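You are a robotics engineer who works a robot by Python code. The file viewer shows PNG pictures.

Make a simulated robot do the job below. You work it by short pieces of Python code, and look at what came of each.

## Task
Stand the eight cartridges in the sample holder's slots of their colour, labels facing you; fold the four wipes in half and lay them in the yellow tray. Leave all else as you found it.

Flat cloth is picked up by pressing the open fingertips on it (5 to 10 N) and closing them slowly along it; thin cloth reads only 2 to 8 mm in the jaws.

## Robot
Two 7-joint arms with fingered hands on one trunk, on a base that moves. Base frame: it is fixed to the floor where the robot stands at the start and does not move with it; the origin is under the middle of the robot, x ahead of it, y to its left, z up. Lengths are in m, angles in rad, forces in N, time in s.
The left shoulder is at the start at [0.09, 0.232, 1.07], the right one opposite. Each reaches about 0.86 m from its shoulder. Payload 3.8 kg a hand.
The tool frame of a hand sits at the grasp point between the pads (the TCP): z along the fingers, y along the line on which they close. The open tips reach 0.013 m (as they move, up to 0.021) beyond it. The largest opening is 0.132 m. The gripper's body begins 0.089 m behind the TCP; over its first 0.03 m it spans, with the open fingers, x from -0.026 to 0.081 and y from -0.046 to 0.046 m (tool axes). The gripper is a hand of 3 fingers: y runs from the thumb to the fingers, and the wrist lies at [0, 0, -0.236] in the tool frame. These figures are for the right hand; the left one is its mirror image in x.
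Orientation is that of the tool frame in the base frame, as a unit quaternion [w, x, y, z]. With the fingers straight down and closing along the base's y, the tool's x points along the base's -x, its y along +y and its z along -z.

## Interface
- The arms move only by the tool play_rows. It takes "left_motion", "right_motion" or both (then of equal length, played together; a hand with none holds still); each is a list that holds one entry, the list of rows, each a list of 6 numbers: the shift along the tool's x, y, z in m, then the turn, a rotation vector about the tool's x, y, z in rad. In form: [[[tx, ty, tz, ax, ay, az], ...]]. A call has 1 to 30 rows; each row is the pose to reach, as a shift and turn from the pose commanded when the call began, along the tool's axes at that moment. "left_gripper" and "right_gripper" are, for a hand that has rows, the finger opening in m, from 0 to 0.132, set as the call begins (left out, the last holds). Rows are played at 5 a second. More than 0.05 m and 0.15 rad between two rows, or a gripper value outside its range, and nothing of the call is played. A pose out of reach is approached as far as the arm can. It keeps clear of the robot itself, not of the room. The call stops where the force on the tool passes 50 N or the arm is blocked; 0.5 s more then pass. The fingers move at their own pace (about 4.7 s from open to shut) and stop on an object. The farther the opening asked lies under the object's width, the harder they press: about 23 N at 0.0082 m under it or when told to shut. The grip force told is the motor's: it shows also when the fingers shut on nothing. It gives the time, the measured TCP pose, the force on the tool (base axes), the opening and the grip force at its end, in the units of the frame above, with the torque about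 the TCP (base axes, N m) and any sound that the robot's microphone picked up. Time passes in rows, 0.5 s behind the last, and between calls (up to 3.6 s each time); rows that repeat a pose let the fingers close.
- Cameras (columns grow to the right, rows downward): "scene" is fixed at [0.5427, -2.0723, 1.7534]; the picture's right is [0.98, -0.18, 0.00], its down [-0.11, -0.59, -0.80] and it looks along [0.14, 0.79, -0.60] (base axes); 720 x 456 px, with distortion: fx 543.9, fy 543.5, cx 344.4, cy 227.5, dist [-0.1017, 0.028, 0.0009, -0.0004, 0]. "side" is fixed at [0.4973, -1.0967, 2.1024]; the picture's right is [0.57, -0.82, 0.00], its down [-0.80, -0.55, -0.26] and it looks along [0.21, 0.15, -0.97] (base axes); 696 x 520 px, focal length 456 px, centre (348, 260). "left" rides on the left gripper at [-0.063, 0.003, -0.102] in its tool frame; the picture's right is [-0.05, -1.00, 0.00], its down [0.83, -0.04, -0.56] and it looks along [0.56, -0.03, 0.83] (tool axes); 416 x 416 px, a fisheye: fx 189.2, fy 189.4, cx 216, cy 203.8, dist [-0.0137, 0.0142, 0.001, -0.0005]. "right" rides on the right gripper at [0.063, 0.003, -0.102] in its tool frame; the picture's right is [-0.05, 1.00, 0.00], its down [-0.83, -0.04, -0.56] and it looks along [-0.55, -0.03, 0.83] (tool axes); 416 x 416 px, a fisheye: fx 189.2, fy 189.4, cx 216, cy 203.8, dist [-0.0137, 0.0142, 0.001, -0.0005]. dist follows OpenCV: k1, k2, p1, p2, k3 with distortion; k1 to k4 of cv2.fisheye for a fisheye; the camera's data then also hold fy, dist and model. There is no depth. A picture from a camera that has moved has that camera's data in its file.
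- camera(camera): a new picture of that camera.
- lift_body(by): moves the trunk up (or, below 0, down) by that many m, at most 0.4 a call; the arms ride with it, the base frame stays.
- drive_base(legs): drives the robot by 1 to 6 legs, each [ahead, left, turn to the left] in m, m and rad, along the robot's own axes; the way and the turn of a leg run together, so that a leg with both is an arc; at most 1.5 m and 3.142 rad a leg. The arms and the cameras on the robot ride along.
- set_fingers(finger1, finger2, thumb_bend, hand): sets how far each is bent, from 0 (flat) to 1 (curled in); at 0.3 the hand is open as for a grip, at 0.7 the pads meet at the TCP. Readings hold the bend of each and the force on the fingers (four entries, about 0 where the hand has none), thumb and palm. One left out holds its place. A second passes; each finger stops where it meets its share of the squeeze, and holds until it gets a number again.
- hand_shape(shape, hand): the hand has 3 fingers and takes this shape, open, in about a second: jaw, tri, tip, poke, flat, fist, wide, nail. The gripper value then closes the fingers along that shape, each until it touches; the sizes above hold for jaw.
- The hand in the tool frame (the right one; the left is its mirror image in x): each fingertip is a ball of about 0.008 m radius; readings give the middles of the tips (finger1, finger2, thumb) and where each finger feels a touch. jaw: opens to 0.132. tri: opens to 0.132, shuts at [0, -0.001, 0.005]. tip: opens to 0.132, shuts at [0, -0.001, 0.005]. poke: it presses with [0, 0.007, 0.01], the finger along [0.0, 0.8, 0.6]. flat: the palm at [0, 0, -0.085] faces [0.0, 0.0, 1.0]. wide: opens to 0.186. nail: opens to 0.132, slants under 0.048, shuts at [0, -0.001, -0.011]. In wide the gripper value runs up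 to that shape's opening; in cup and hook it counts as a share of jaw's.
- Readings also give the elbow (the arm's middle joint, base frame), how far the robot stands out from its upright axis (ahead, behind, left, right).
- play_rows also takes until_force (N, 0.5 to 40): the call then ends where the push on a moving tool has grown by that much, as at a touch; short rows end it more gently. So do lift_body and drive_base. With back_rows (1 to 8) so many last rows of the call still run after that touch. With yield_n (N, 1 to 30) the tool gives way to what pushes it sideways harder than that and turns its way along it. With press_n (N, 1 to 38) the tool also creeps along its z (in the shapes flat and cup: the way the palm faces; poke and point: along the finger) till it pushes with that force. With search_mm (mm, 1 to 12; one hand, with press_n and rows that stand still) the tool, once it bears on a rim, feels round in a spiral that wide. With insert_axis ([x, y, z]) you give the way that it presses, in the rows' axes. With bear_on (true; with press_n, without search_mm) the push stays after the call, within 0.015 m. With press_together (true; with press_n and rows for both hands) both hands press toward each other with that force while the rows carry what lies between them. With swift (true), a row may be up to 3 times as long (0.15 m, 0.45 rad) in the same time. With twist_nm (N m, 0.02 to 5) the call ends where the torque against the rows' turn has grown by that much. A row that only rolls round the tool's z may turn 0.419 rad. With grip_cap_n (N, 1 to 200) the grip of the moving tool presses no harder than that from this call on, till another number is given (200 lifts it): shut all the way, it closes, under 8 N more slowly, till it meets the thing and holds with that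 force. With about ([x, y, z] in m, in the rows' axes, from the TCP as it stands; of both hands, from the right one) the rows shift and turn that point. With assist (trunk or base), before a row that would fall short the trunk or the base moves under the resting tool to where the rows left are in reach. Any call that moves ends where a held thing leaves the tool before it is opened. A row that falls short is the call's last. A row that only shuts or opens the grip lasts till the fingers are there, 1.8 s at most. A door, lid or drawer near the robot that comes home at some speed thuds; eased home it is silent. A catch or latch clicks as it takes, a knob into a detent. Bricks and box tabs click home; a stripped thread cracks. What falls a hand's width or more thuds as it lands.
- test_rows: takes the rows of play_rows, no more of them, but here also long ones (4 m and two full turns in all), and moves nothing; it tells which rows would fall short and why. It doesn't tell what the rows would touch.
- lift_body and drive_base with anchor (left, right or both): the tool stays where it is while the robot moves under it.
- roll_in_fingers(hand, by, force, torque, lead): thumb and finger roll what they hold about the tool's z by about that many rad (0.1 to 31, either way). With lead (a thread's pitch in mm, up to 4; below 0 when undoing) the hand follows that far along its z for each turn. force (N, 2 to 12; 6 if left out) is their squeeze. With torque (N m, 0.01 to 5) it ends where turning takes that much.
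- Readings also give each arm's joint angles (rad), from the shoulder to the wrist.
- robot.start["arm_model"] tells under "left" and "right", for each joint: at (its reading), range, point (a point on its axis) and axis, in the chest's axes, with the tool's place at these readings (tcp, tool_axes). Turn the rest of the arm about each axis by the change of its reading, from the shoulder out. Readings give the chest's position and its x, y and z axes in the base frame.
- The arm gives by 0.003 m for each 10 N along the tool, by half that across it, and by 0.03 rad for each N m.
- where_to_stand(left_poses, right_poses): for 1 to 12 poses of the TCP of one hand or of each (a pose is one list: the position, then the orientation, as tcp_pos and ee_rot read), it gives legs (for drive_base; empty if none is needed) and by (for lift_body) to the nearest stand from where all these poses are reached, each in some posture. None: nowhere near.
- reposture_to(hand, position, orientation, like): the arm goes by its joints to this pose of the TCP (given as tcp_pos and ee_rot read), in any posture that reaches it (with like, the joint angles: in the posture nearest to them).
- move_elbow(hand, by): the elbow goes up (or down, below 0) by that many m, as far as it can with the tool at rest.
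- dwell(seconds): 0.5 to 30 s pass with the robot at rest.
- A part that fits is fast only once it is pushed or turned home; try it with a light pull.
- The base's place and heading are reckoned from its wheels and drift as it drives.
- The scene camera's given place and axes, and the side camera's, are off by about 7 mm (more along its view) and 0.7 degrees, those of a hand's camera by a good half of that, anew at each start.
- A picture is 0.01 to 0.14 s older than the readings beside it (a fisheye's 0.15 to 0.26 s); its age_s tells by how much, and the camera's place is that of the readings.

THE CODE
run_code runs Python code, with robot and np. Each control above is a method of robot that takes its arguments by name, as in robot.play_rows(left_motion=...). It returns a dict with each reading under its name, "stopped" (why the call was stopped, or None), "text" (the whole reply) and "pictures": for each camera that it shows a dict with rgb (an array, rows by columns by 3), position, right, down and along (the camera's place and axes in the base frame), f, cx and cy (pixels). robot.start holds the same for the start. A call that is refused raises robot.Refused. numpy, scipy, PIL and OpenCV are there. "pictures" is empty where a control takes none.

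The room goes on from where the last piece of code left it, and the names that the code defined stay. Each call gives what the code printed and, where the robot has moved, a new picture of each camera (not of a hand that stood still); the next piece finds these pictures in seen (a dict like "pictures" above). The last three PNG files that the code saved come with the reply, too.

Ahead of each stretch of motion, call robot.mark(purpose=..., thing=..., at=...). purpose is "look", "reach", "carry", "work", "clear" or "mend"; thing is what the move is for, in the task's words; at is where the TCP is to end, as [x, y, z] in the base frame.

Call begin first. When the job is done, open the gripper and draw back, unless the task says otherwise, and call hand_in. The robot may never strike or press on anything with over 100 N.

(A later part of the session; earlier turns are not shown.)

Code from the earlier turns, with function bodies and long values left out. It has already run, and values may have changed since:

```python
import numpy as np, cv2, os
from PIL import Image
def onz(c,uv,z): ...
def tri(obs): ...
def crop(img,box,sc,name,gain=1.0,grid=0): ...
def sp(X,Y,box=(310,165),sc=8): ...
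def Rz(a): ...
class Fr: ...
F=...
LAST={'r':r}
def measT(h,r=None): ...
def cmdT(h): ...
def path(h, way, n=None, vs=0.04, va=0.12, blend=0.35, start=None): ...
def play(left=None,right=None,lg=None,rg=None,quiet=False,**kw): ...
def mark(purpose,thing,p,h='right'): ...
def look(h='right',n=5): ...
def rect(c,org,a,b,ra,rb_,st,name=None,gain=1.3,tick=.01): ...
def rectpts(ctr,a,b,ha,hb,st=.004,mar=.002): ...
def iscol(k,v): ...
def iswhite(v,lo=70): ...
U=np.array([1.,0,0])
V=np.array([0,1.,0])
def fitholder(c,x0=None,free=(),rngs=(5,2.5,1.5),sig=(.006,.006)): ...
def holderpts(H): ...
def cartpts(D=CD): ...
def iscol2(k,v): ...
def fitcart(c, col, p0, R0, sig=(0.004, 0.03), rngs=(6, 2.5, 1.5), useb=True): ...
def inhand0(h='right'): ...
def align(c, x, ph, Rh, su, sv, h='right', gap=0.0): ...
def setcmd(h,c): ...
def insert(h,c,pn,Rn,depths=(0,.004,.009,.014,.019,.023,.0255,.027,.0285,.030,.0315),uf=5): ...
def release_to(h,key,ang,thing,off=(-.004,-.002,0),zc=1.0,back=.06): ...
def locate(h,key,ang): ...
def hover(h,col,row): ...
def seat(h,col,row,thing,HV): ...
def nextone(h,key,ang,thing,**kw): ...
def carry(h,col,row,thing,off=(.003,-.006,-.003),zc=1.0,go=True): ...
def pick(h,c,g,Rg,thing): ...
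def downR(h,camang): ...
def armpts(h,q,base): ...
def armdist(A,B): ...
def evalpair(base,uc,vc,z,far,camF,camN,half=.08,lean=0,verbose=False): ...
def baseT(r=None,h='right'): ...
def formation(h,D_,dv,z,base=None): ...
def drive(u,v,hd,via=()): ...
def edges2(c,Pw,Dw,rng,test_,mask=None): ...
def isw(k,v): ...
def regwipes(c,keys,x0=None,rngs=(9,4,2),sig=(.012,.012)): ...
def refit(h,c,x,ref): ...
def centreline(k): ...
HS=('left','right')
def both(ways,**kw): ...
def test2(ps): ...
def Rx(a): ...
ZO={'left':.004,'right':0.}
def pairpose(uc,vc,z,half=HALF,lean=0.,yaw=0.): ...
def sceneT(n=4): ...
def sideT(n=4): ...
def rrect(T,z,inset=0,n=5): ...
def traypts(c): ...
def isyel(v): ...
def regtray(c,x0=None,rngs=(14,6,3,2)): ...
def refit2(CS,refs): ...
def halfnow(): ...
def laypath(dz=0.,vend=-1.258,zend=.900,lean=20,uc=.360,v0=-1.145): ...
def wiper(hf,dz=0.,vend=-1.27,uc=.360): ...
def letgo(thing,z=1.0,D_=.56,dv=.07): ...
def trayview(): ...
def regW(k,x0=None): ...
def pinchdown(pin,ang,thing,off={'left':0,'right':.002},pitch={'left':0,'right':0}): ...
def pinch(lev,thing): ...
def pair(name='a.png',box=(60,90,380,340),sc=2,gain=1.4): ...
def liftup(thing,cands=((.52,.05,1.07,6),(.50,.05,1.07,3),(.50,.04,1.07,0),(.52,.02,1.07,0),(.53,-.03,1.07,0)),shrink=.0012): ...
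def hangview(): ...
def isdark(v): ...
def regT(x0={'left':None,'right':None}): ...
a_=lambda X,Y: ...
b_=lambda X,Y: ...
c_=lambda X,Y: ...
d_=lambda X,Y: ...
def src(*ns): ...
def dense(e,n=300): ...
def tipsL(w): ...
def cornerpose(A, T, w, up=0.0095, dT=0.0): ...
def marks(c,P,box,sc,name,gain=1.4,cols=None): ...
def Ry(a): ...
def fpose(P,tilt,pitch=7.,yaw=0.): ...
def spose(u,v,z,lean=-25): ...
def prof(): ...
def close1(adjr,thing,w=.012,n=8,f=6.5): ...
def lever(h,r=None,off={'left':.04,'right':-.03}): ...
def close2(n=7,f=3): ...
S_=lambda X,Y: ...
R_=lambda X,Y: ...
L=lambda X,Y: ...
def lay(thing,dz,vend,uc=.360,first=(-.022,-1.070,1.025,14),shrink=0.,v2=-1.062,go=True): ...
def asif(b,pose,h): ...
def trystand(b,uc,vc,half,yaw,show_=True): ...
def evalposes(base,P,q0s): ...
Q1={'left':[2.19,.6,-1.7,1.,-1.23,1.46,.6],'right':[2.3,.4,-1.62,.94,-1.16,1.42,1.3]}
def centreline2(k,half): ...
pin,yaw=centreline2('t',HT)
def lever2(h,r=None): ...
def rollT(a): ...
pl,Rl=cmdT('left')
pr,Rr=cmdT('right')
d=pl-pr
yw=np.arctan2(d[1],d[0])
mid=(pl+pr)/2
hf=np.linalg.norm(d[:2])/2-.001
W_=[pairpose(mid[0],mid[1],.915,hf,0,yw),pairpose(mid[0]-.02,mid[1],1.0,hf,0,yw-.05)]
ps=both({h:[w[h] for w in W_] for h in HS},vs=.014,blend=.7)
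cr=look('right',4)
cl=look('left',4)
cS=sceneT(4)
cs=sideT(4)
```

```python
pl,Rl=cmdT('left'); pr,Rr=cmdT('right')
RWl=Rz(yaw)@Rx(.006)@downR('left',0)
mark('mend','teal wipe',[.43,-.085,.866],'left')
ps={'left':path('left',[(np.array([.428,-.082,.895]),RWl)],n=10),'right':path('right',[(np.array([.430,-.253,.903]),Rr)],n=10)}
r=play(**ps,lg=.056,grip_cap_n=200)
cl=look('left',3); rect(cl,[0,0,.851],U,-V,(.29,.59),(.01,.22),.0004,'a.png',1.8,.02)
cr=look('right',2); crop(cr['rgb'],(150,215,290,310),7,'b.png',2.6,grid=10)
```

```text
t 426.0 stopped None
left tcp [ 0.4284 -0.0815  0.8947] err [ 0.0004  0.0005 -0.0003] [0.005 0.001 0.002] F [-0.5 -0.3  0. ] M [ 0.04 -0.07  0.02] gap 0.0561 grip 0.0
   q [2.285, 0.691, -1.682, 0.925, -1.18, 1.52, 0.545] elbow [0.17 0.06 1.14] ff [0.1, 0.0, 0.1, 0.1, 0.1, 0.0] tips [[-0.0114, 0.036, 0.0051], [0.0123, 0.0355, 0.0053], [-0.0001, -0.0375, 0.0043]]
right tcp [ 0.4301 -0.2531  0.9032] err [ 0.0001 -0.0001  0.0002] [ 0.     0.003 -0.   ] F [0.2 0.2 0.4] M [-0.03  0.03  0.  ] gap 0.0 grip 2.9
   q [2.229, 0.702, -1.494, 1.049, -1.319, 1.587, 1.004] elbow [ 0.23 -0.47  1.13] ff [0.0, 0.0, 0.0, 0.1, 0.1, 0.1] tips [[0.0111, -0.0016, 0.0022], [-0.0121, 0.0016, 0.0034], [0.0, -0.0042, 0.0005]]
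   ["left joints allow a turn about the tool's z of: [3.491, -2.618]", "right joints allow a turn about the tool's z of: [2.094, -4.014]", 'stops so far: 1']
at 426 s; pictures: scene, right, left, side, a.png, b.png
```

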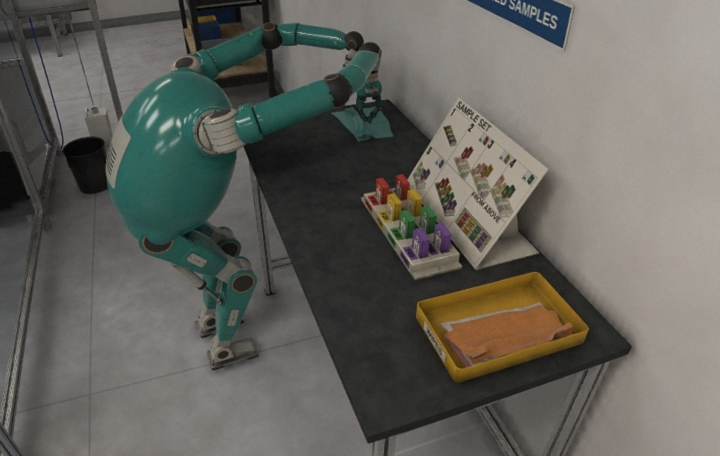

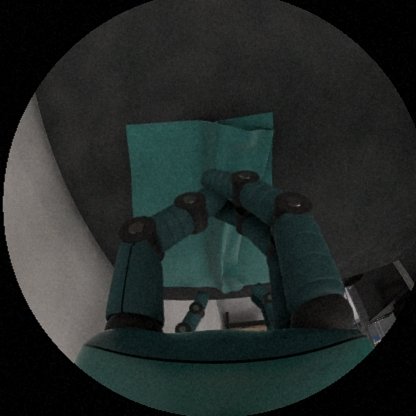

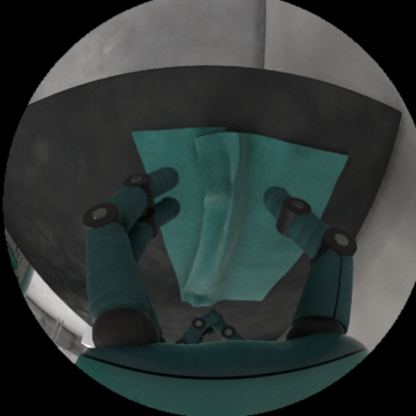

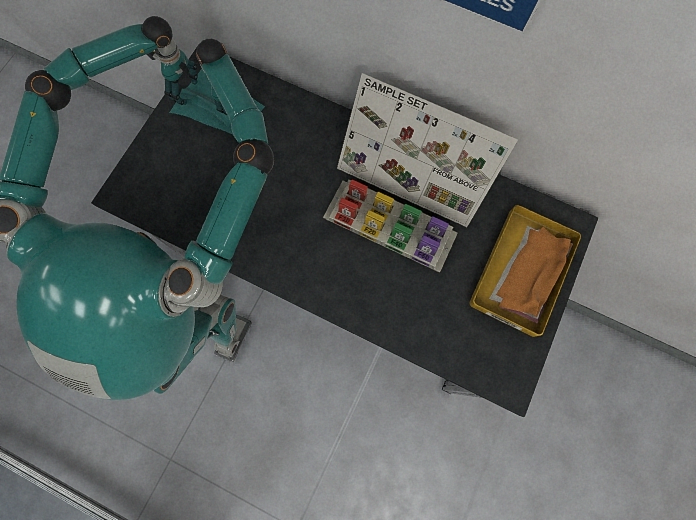

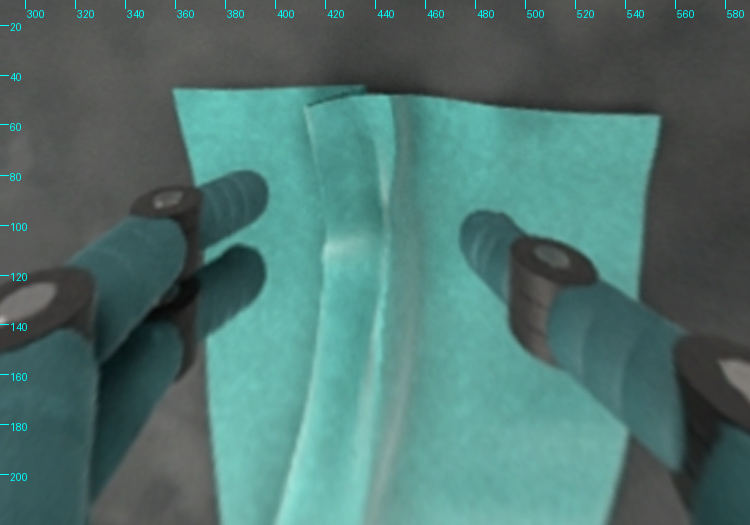

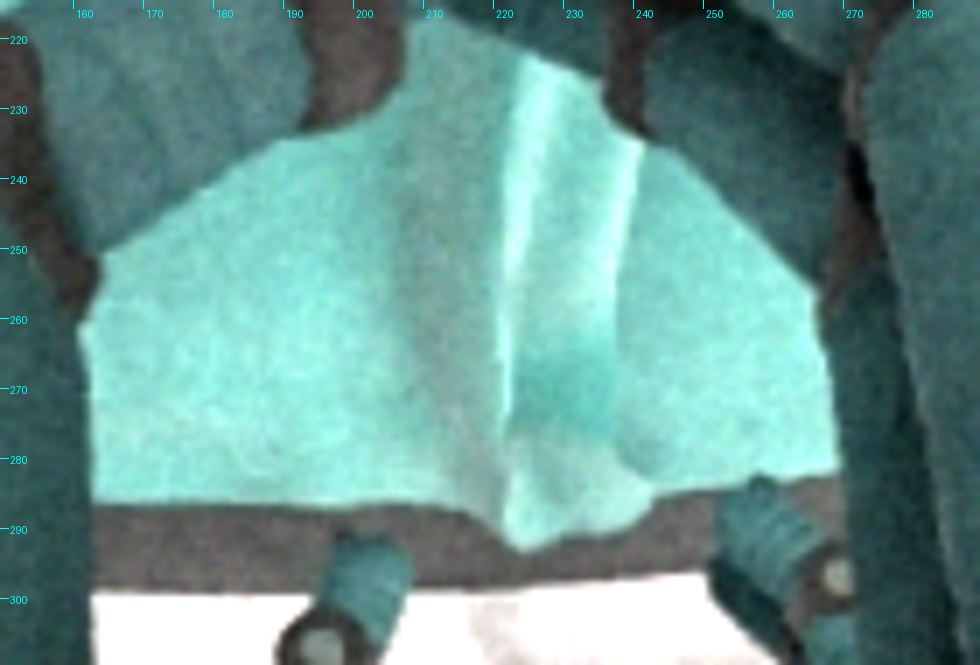

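```python
cr=look('right',4); cs=sideT(4); cS=sceneT(4)
rect(cr,[0,0,.851],U,-V,(.29,.59),(.10,.33),.0004,'a.png',2.4,.02)
rect(cl,[0,0,.851],U,-V,(.29,.59),(.02,.33),.0004,'b.png',1.9,.02)
crop(cS['rgb'],(315,85,410,150),10,'c.png',1.9,grid=10)
print(LAST['r']['text'])
```

```text
t: 426.0
left_tcp_pos: [0.9045, -0.2147, 0.8977]
left_ee_rot: [0.001, 0.746, -0.666, -0.004]
left_wrist_force: [-0.4, -0.4, 0.0]
left_ft_torque: [0.05, -0.06, 0.02]
left_finger_gap: 0.0561
left_gripper_force: 0.0
left_shape: jaw
left_bend: [0.53, 0.53, 0.53]
left_finger forces: [0.1, 0.0, 0.1, 0.1, 0.1, 0.0]
left_fingertips: [[-0.0114, 0.036, 0.0051], [0.0123, 0.0355, 0.0053], [-0.0001, -0.0375, 0.0043]]
left_joint angles: [2.285, 0.691, -1.682, 0.925, -1.18, 1.52, 0.545]
left_elbow: [0.625, -0.116, 1.14]
right_tcp_pos: [0.9257, -0.3889, 0.9032]
right_ee_rot: [0.002, 0.731, -0.683, -0.001]
right_wrist_force: [0.2, 0.2, 0.4]
right_ft_torque: [-0.03, 0.03, 0.0]
right_finger_gap: 0.0
right_gripper_force: 2.9
right_shape: jaw
right_bend: [0.74, 0.72, 0.72]
right_finger forces: [0.0, 0.0, 0.0, 0.1, 0.1, 0.1]
right_fingertips: [[0.0111, -0.0016, 0.0022], [-0.0121, 0.0016, 0.0034], [0.0, -0.0042, 0.0005]]
right_joint angles: [2.229, 0.702, -1.494, 1.049, -1.319, 1.587, 1.004]
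right_elbow: [0.759, -0.636, 1.129]
left joints allow a turn about the tool's z of: [3.491, -2.618]
right joints allow a turn about the tool's z of: [2.094, -4.014]
trunk travel left (down, up): [-0.352, 0.13]
robot x, y, heading: [0.2939, -0.4684, 0.249]
stands out: [0.72, 0.28, 0.34, 0.34]
chest position: [0.3417, -0.461, 1.0511]
chest axes: [[0.8486, 0.2151, -0.4834], [-0.2457, 0.9694, 0.0], [0.4686, 0.1188, 0.8754]]
stops so far: 1
at 426 s; pictures: a.png, b.png, c.png
```

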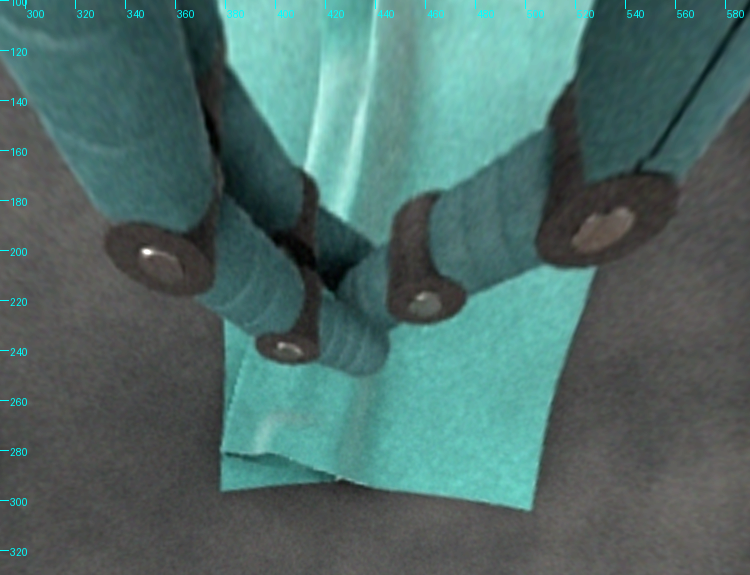

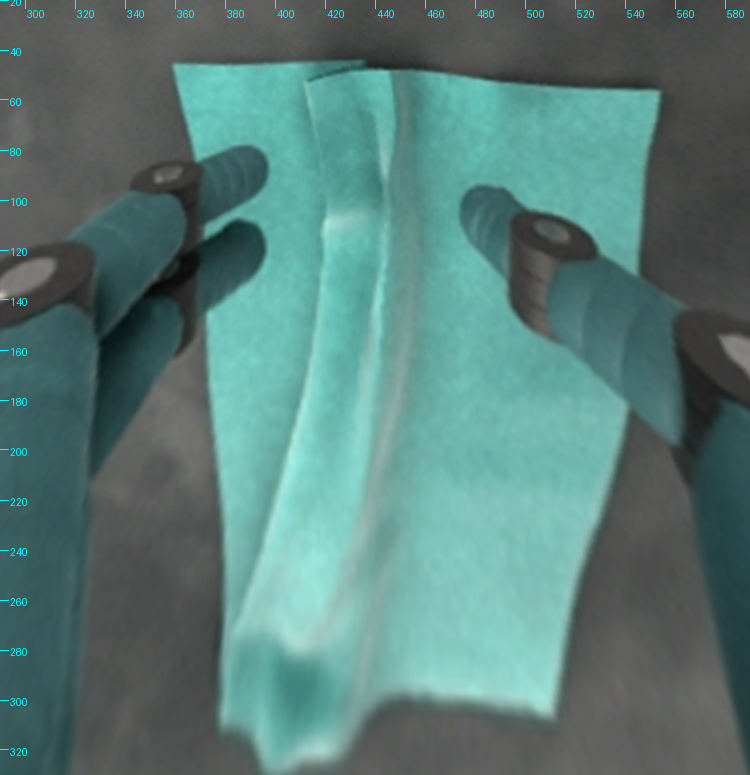

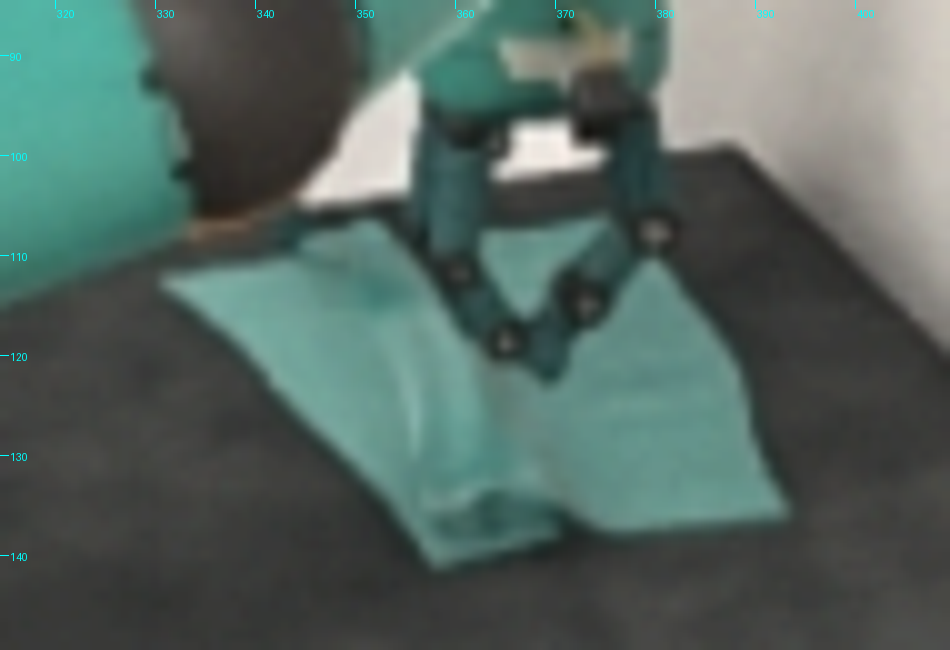

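```python
RW={h:Rz(yaw)@Rx({'left':.007,'right':.012}[h])@downR(h,0 if h=='left' else 180) for h in HS}
pl,Rl=cmdT('left'); pr,Rr=cmdT('right')
qR=np.array([.4205,-.203,0]); qL=np.array([.427,-.078,0])
psr=path('right',[(qR+[0,0,.900],RW['right'])],n=7)+path('right',[(qR+[0,0,.8665],RW['right'])],n=4,start=(qR+[0,0,.900],RW['right']))
psl=path('left',[(qL+[0,0,.893],RW['left'])],n=7)+path('left',[(qL+[0,0,.8705],RW['left'])],n=4,start=(qL+[0,0,.893],RW['left']))
mark('mend','teal wipe',qR+[0,0,.862],'right')
if test2({'left':psl,'right':psr}):
    r=play(left=psl,right=psr,rg=.048,quiet=True)
    M0={h:Rz(-yaw)@F[h].R.T@r[h+'_ft_torque'] for h in HS}; print({h:(r[h+'_wrist_force'],measT(h)[0]) for h in HS})
    r=play(**{h:[cmdT(h)]*5 for h in HS},press_n=6)
    print({h:lever2(h) for h in HS}); cs_=pair(box=(40,70,390,345),sc=1.9,gain=1.9)
```

```text
{'left': ([-0.3, -0.4, 0.1], array([ 0.4271, -0.078 ,  0.8703])), 'right': ([-0.1, -0.1, 0.1], array([ 0.4201, -0.2033,  0.8664]))}
t 429.7 stopped None
left tcp [ 0.4267 -0.0778  0.8649] err [0. 0. 0.] [0. 0. 0.] F [-0.2  0.4  6.5] M [0.05 0.13 0.  ] gap 0.0561 grip 0.2
   q [2.239, 0.7, -1.689, 0.962, -1.201, 1.468, 0.559] elbow [0.17 0.06 1.12] ff [0.0, 0.0, 0.1, 0.0, 0.5, 0.0] tips [[-0.0114, 0.036, 0.0051], [0.0123, 0.0355, 0.0053], [-0.0001, -0.0375, 0.0043]]
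right tcp [ 0.4201 -0.2036  0.8596] err [0. 0. 0.] [0. 0. 0.] F [ 0.2 -0.5  6.1] M [-0.   -0.01  0.04] gap 0.0495 grip 0.2
   q [2.182, 0.562, -1.501, 0.967, -1.346, 1.531, 0.998] elbow [ 0.23 -0.43  1.1 ] ff [0.1, 0.0, 0.0, 0.0, 0.0, 0.0] tips [[0.0119, 0.0326, 0.0051], [-0.0128, 0.0321, 0.0048], [0.0009, -0.034, 0.004]]
   ["left joints allow a turn about the tool's z of: [3.491, -2.443]", "right joints allow a turn about the tool's z of: [2.094, -4.014]", 'stops so far: 1']
{'left': 0.0274, 'right': 0.0027}
at 430 s; pictures: scene, right, left, side, a.png
```

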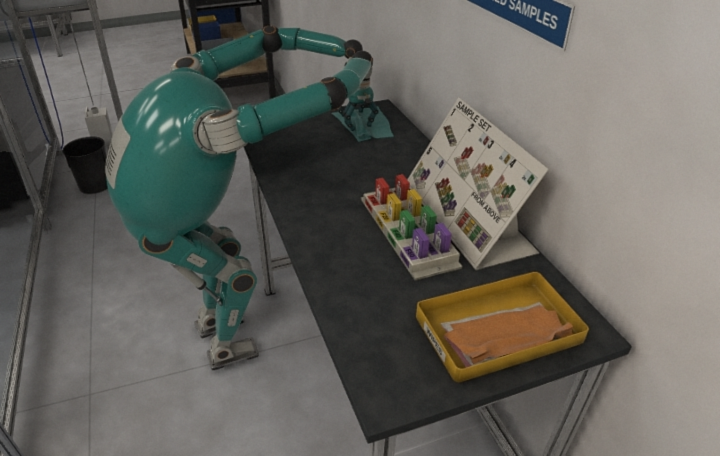

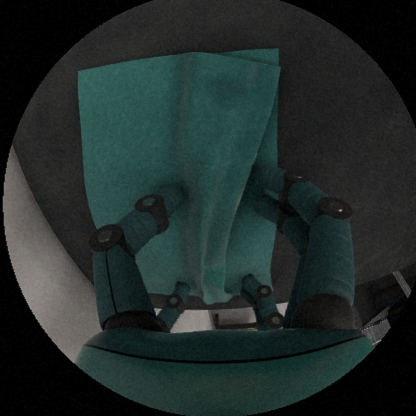

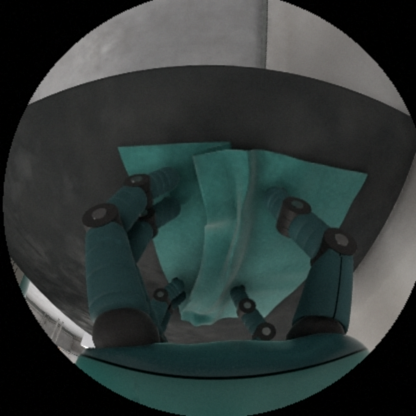

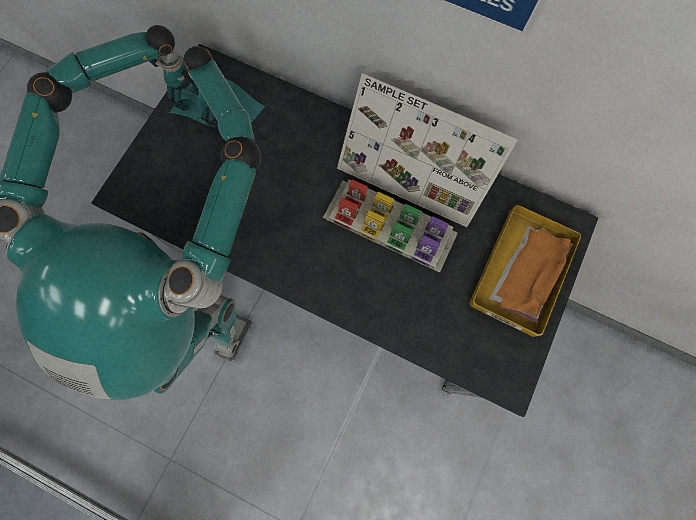

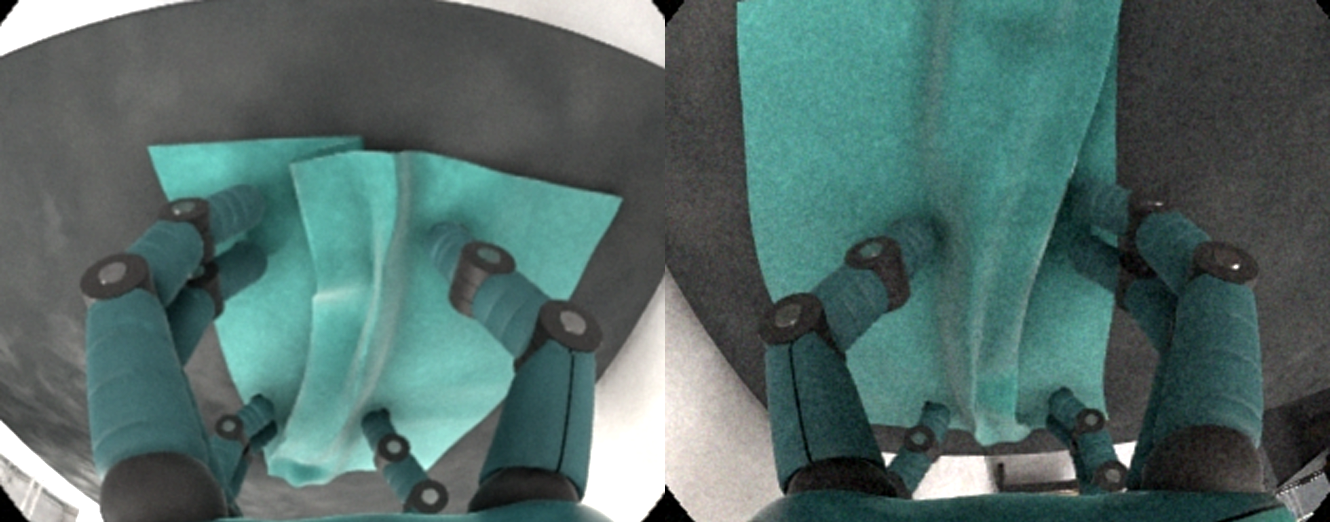

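```python
n=12; AD={'left':.007,'right':.002}; SH={'left':-.010,'right':-.010}
ps={h:[(cmdT(h)[0]+[SH[h]*min(1,i/9),0,0],rollT(AD[h])@cmdT(h)[1]) for i in range(1,n+1)] for h in HS}
r=play(**ps,press_n=6,lg=.098,rg=.112)
print({h:lever2(h) for h in HS}); cs_=pair(box=(20,40,400,345),sc=1.8,gain=1.9)
rect(cs_[0],[0,0,.851],U,-V,(.29,.59),(.02,.33),.0004,'b.png',1.9,.02)
```

```text
t 432.6 stopped None
left tcp [ 0.4169 -0.0782  0.8653] err [0. 0. 0.] [0. 0. 0.] F [-2.2 -0.8  5.1] M [ 0.12 -0.04  0.01] gap 0.0546 grip 0.5
   q [2.244, 0.735, -1.688, 1.033, -1.201, 1.459, 0.593] elbow [0.16 0.07 1.13] ff [0.1, 0.1, 0.1, 0.0, 0.1, 0.0] tips [[-0.0114, 0.0394, 0.0053], [0.0126, 0.0426, 0.0052], [-0.0004, -0.0295, 0.0029]]
right tcp [ 0.4096 -0.2029  0.8585] err [0. 0. 0.] [0. 0. 0.] F [-2.2 -0.2  3.9] M [-0.01 -0.2  -0.01] gap 0.1036 grip 0.0
   q [2.182, 0.588, -1.499, 1.04, -1.347, 1.52, 1.045] elbow [ 0.23 -0.44  1.1 ] ff [0.0, 0.0, 0.1, 0.0, 0.3, 0.1] tips [[0.012, 0.0601, 0.0061], [-0.012, 0.0623, 0.006], [-0.0008, -0.0629, 0.0028]]
   ["left joints allow a turn about the tool's z of: [3.491, -2.443]", "right joints allow a turn about the tool's z of: [1.92, -4.014]", 'stops so far: 1']
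{'left': -0.0033, 'right': -0.0531}
at 433 s; pictures: scene, right, left, side, a.png, b.png
```

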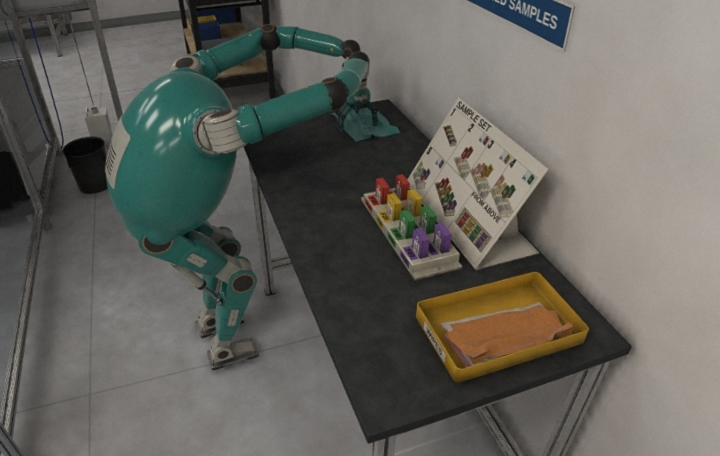

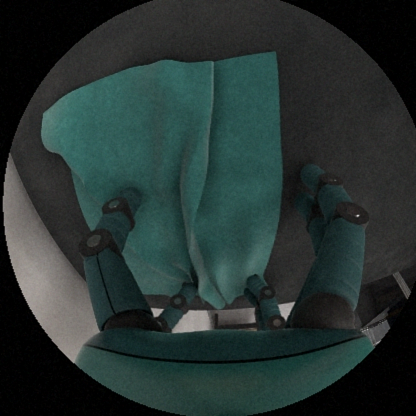

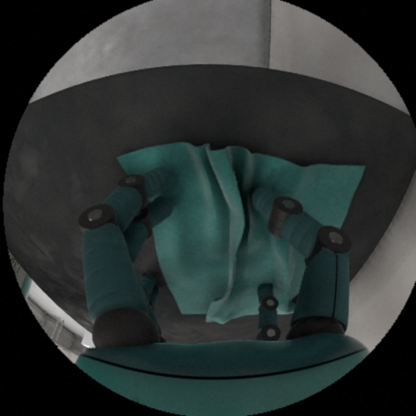

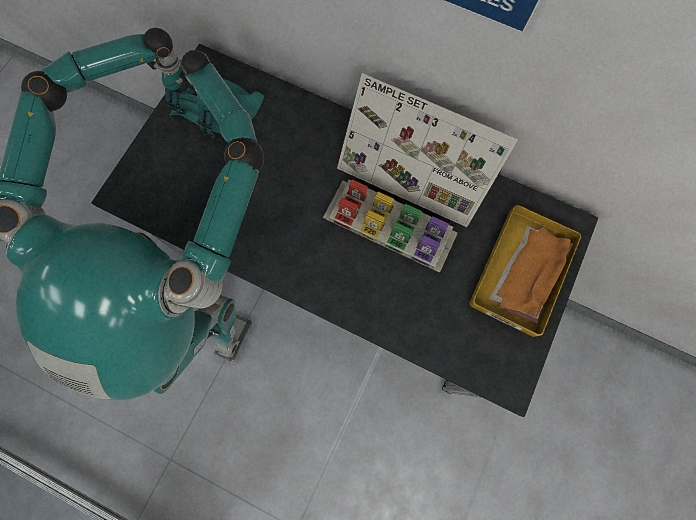

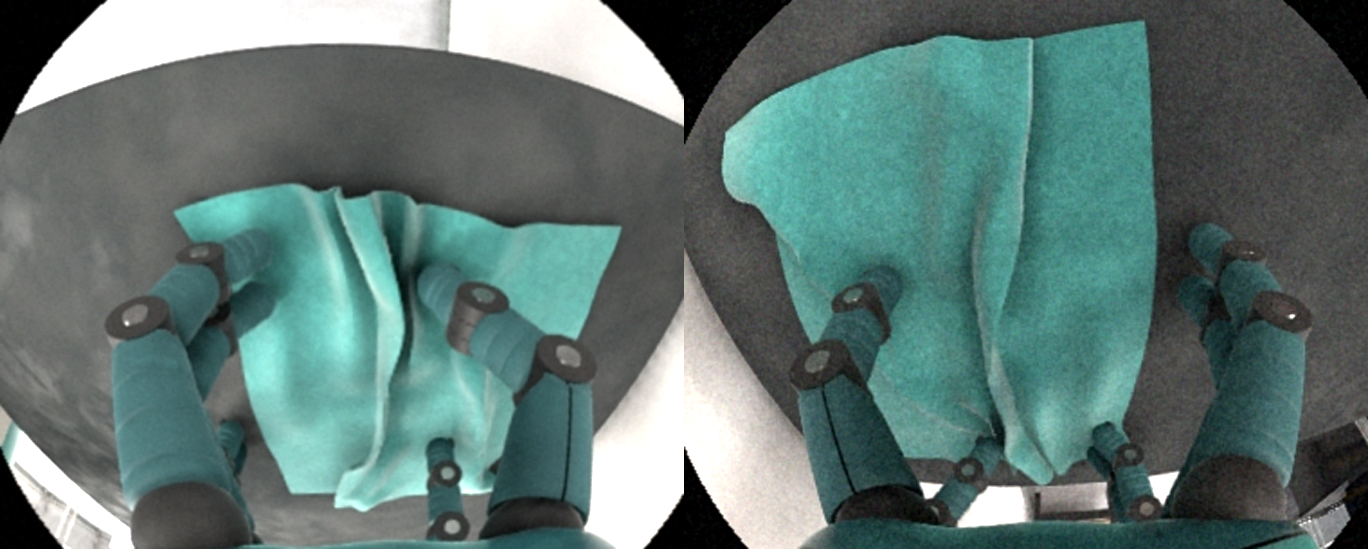

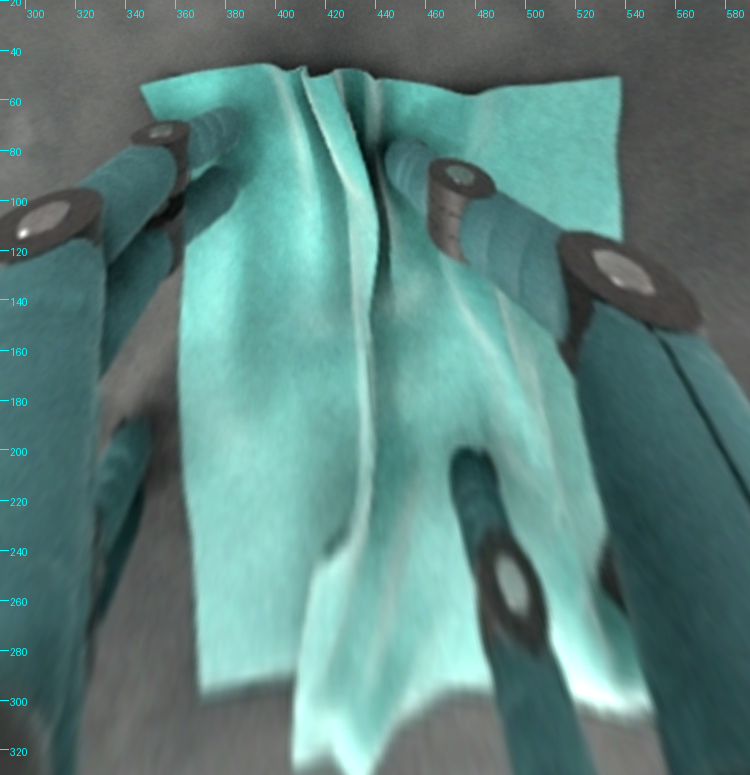

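```python
cr=look('right',4); cl=look('left',4); cs=sideT(4); cS=sceneT(4)
rect(cr,[0,0,.851],U,-V,(.31,.61),(.10,.33),.0004,'a.png',2.4,.02)
crop(cr['rgb'],(30,40,310,320),3.6,'b.png',2.4,grid=20)
Image.fromarray(np.concatenate([cv2.resize(np.clip(cS['rgb'][90:150,320:410]*1.9,0,255).astype(np.uint8),None,fx=10,fy=10,interpolation=cv2.INTER_CUBIC),cv2.resize(np.clip(cs['rgb'][70:150,160:275]*1.9,0,255).astype(np.uint8),(900,626),interpolation=cv2.INTER_CUBIC)],0)).save('c.png')
```

```text
at 433 s; pictures: a.png, b.png, c.png
```

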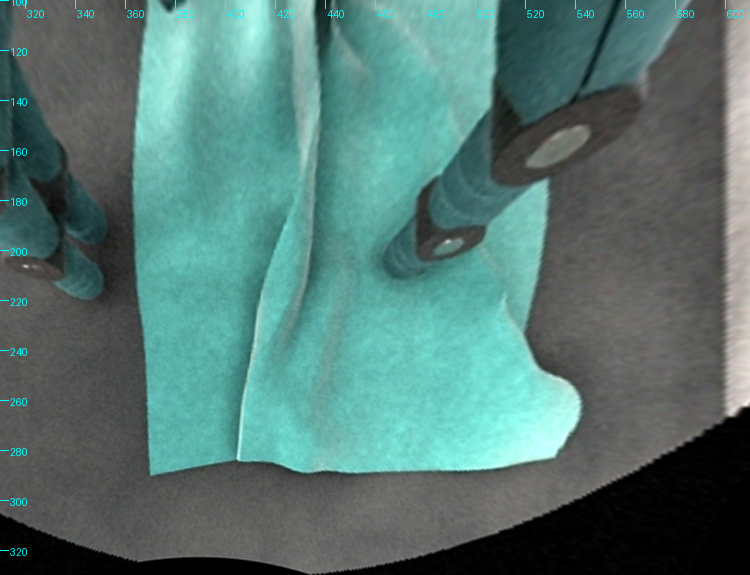

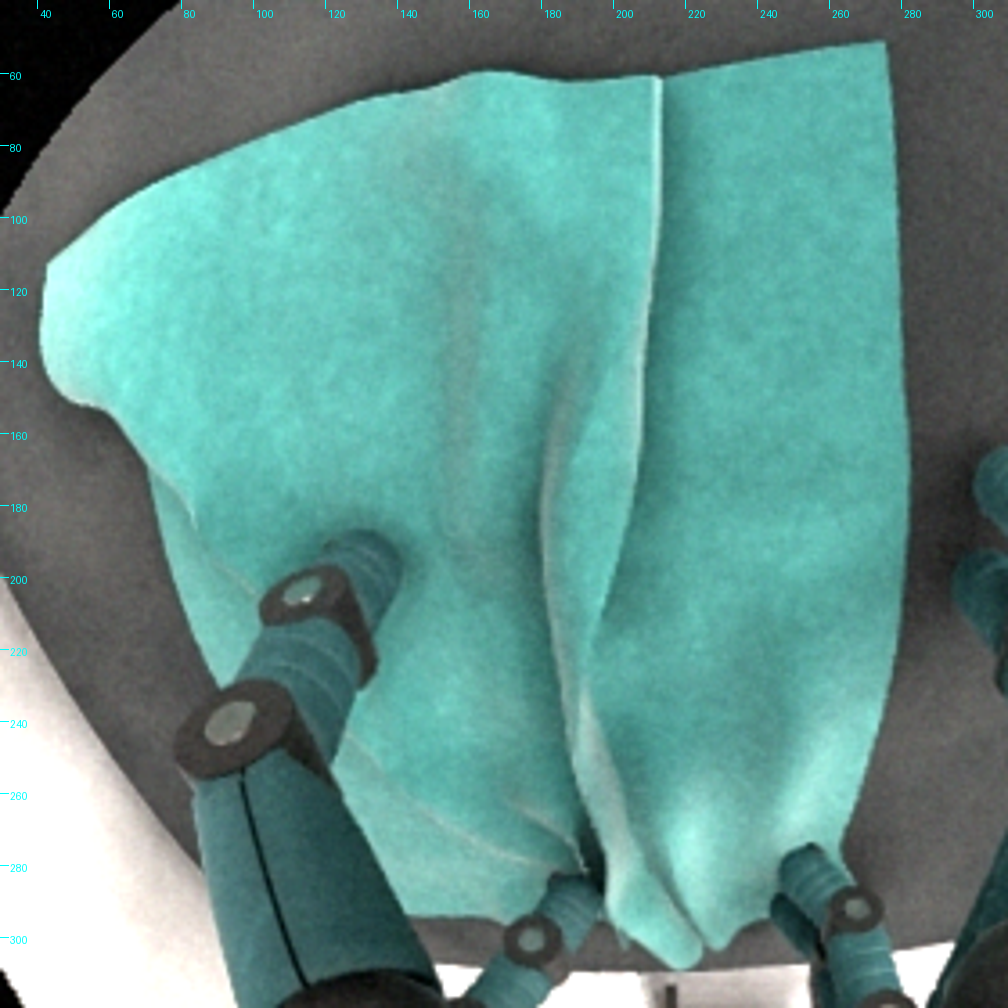

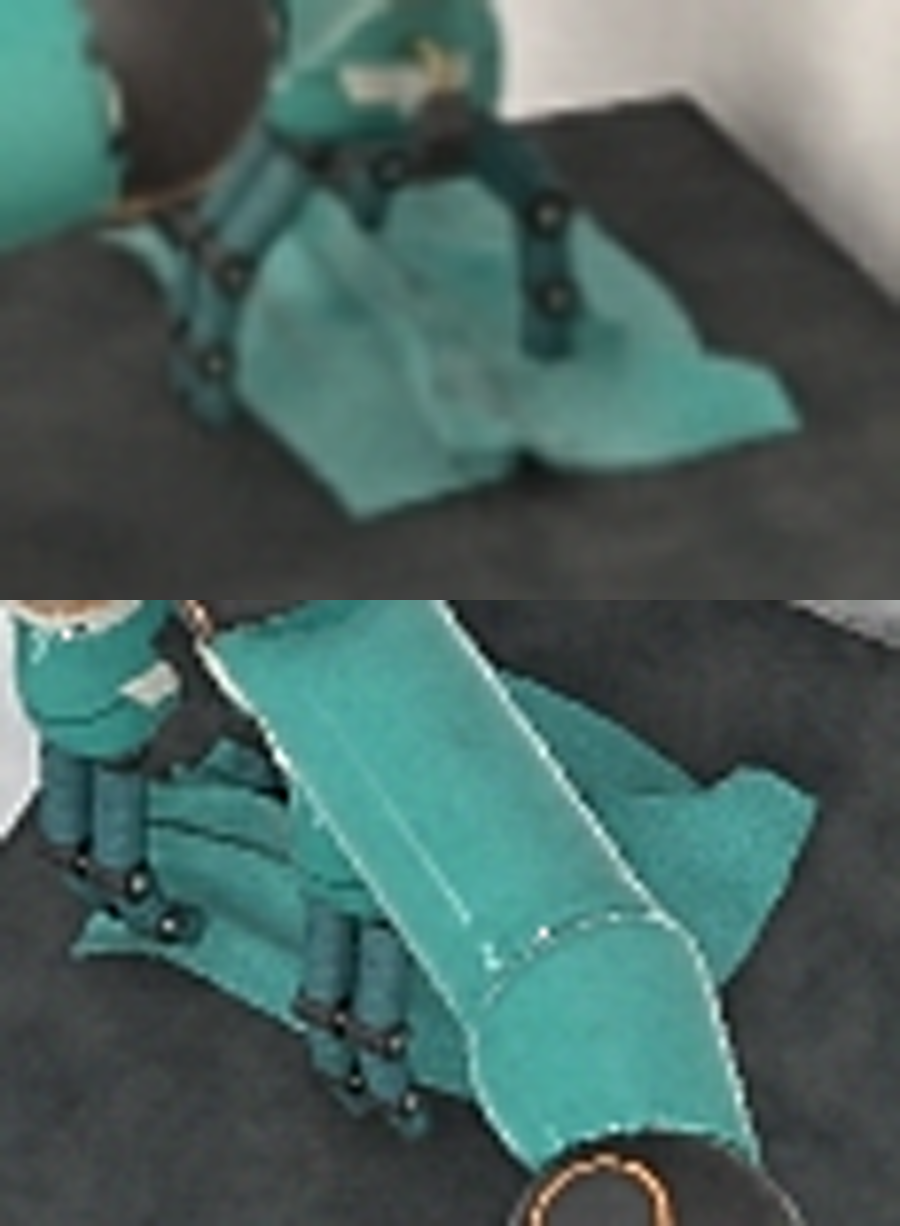

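```python
def tippose(h,P,w,roll,side='f',yw=None):
    R=Rz(yaw if yw is None else yw)@Rx(np.radians(roll))@downR(h,0 if h=='left' else 180)
    t=np.array([0,w/2+.008,.005]) if side=='f' else np.array([0,-w/2-.009,.004])
    return np.array([P[0],P[1],P[2]+ZO[h]])-R@t,R
ZB=.8555
bb=baseT(); bd=[bb[0],bb[1],np.degrees(bb[2])]
for nm,P in (('pull1 start',{'left':tippose('left',[.518,-.074,ZB],.05,-20),'right':tippose('right',[.386,-.262,ZB],.10,-13)}),
             ('pull1 end',{'left':tippose('left',[.518,-.074,ZB],.05,-20),'right':tippose('right',[.30,-.275,ZB],.10,-13)}),
             ('pull2 start',{'right':tippose('right',[.51,-.265,ZB],.05,-20),'left':tippose('left',[.36,-.074,ZB],.10,-13)}),
             ('thumbpins',{'right':tippose('right',[.51,-.265,ZB],.12,6,'t'),'left':tippose('left',[.518,-.07,ZB],.12,6,'t')})):
    print(nm,evalposes(bd,P,Q1),{h:P[h][0].round(3) for h in HS})
```

```text
pull1 start ([0.54, 0.69], 0.204, {'left': [2.19, 0.52, -1.64, 0.58, -1.36, 1.21, 0.4], 'right': [2.26, 0.83, -1.65, 1.36, -1.47, 1.32, 1.14]}) {'left': array([ 0.547, -0.075,  0.875]), 'right': array([ 0.441, -0.264,  0.873])}
pull1 end ([0.54, 0.66], 0.242, {'left': [2.19, 0.52, -1.64, 0.58, -1.36, 1.21, 0.4], 'right': [2.25, 0.98, -1.59, 1.78, -1.54, 1.35, 1.42]}) {'left': array([ 0.547, -0.075,  0.875]), 'right': array([ 0.355, -0.277,  0.873])}
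pull2 start ([0.72, 0.76], 0.21, {'left': [2.24, 0.9, -1.63, 1.42, -1.45, 1.28, 0.86], 'right': [2.2, 0.65, -1.64, 0.9, -1.51, 1.24, 0.88]}) {'left': array([ 0.415, -0.076,  0.877]), 'right': array([ 0.539, -0.266,  0.871])}
thumbpins ([0.37, 0.55], 0.195, {'left': [2.23, 0.44, -1.84, 0.4, -1.01, 1.64, 0.26], 'right': [2.33, 0.59, -1.97, 0.82, -0.88, 1.46, 0.71]}) {'left': array([ 0.45 , -0.068,  0.871]), 'right': array([ 0.442, -0.263,  0.867])}
at 433 s; pictures: none, as the robot has not moved
```

```python
mark('mend','teal wipe',[.45,-.07,.871],'left')
r=play(**{h:[(cmdT(h)[0]+[0,0,dz],cmdT(h)[1]) for dz in (.008,.020,.028)] for h in HS},quiet=True)
HL=tippose('left',[.518,-.072,ZB+.022],.12,8,'t'); HR=tippose('right',[.386,-.260,ZB+.022],.11,-10)
ps={'left':path('left',[HL],n=11),'right':path('right',[HR],n=11)}
if test2(ps): r=play(**ps,lg=.12,rg=.11)
def tipmarks(h,box,sc,name,gain):
    c=look(h,3); p,R=measT(h); tp=np.array(LAST['r'][h+'_fingertips'])@R.T+p; G=tp.copy(); G[:,2]=.849+ZO[h]
    marks(c,np.r_[tp,G],box,sc,name,gain,cols=[(255,0,0)]*3+[(0,0,255)]*3); print(h,tp.round(4)); return c
cl=tipmarks('left',(40,70,390,345),2.8,'a.png',1.9); cr=tipmarks('right',(40,70,390,345),2.8,'b.png',2.4)
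```

```text
left hand would fall short: row 10, 11 (row 10: the arm is stretched; short by 0.004 m and 0.017 rad; no clear posture reaches the last pose from here; it does with the base 0.1 m ahead and 0.0 to the left; it does with the tool turned by [0.035, -0.262, 0.0] rad about the base axes; with assist the robot looks for a place from which the rows are in reach)
left fingertips at the last pose, as now bent (base frame): [[0.868, -0.194, 0.897], [0.869, -0.218, 0.897], [0.981, -0.194, 0.883]]
right fingertips at the last pose, as now bent (base frame): [[0.884, -0.414, 0.875], [0.882, -0.39, 0.875], [1.009, -0.389, 0.898]]
left [[ 0.3627 -0.0638  0.8863]
 [ 0.362  -0.0888  0.8851]
 [ 0.4747 -0.0792  0.8858]]
right [[ 0.3464 -0.2136  0.8806]
 [ 0.3477 -0.1892  0.8813]
 [ 0.4758 -0.2052  0.8797]]
at 434 s; pictures: scene, right, left, side, a.png, b.png
```

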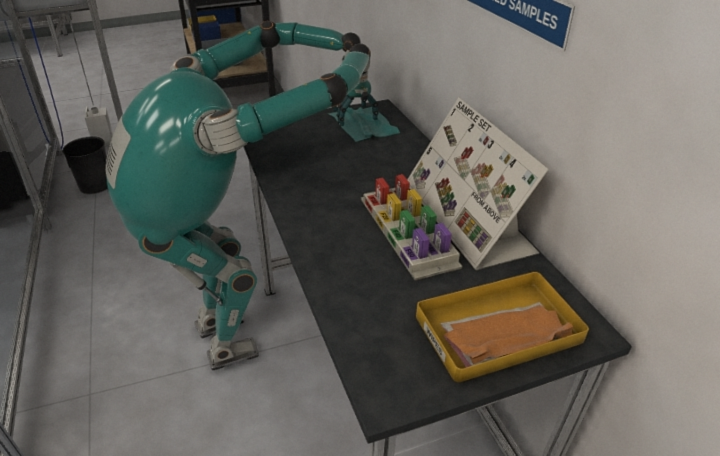

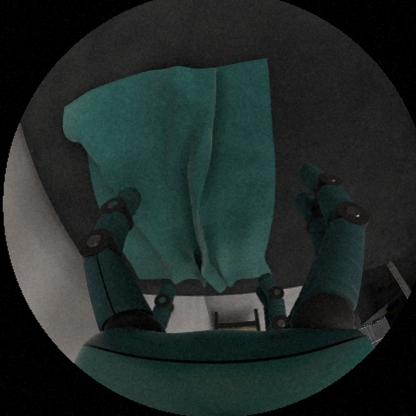

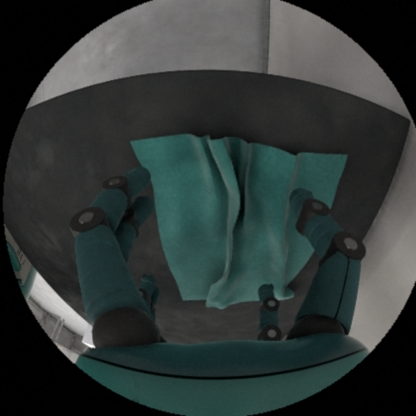

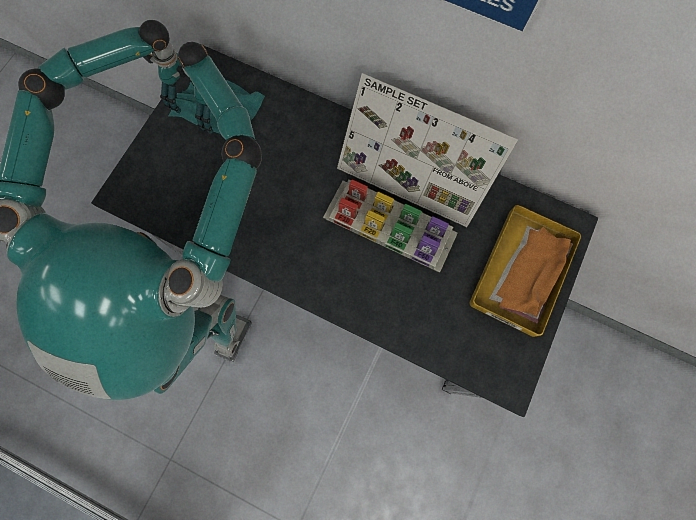

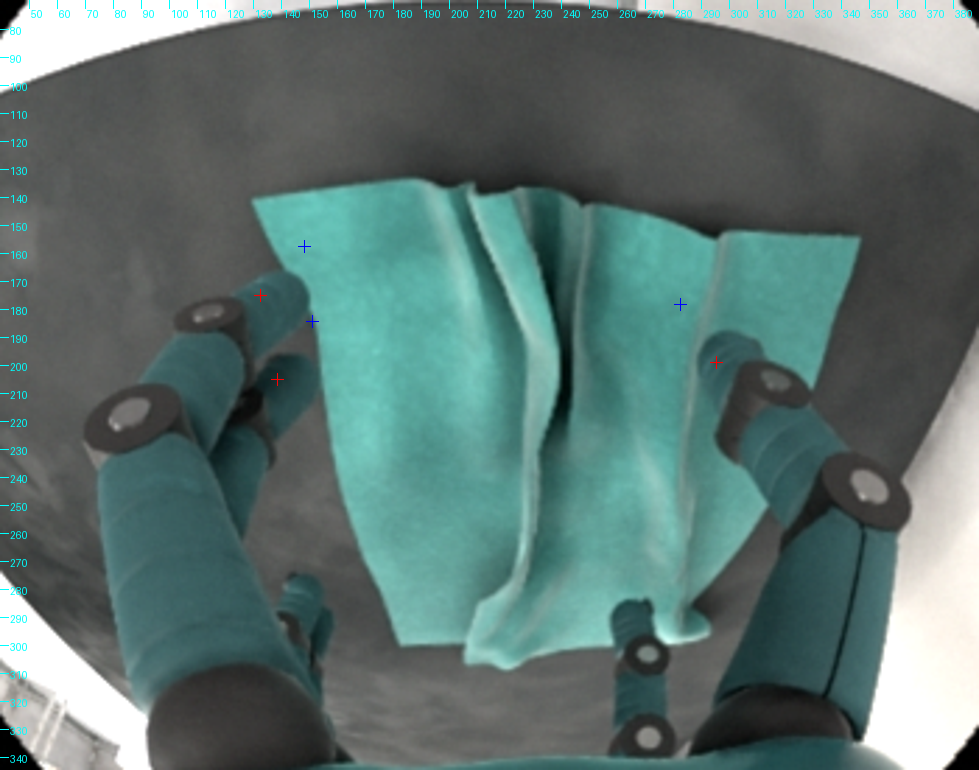

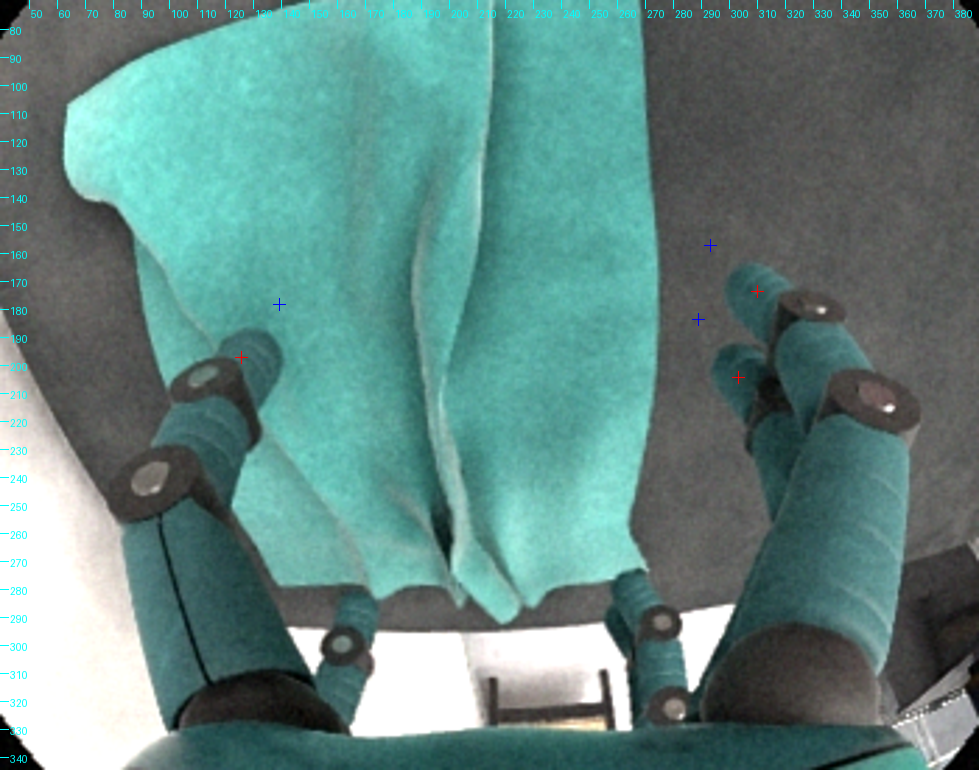

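```python
HL=tippose('left',[.513,-.074,ZB+.016],.13,6,'t'); HR=tippose('right',[.386,-.260,ZB+.016],.11,-10)
ps={'left':path('left',[(HL[0]+[-.004,0,.008],HL[1]),HL],n=8),'right':path('right',[(HR[0]+[0,0,.012],HR[1]),HR],n=8)}
if test2(ps):
    r=play(**ps,lg=.13,rg=.11)
    cl=tipmarks('left',(40,70,390,345),2.8,'a.png',1.9); cr=tipmarks('right',(40,70,390,345),2.8,'b.png',2.4)
```

```text
t 436.5 stopped None
left tcp [ 0.4398 -0.0722  0.8838] err [-0.     -0.0003 -0.0034] [ 0.003 -0.    -0.004] F [-0.5 -0.3  0.5] M [ 0.03 -0.08  0.02] gap 0.13 grip 0.2
   q [2.234, 0.527, -1.672, 0.552, -1.161, 1.663, 0.342] elbow [0.18 0.01 1.11] ff [0.0, 0.0, 0.0, 0.0, 0.0, 0.1] tips [[-0.0121, 0.0729, 0.0062], [0.0116, 0.0728, 0.0041], [-0.0003, -0.0736, 0.004]]
right tcp [ 0.4483 -0.2624  0.8851] err [ 0.0011 -0.0006 -0.0023] [-0.001  0.002 -0.002] F [0.3 0.2 0.2] M [-0.02  0.05  0.  ] gap 0.1082 grip 0.1
   q [2.206, 0.782, -1.518, 1.239, -1.475, 1.436, 1.073] elbow [ 0.23 -0.5   1.13] ff [0.0, 0.1, 0.1, 0.0, 0.0, 0.0] tips [[0.0122, 0.0618, 0.0056], [-0.0115, 0.0617, 0.0053], [0.0003, -0.065, 0.0045]]
   ["left joints allow a turn about the tool's z of: [3.316, -2.618]", "right joints allow a turn about the tool's z of: [1.92, -4.014]", 'stops so far: 1']
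left [[ 0.3671 -0.0578  0.8853]
 [ 0.3667 -0.0815  0.8873]
 [ 0.5126 -0.0742  0.8721]]
right [[ 0.388  -0.2728  0.869 ]
 [ 0.3888 -0.2491  0.8693]
 [ 0.513  -0.2646  0.8919]]
at 437 s; pictures: scene, right, left, side, a.png, b.png
```

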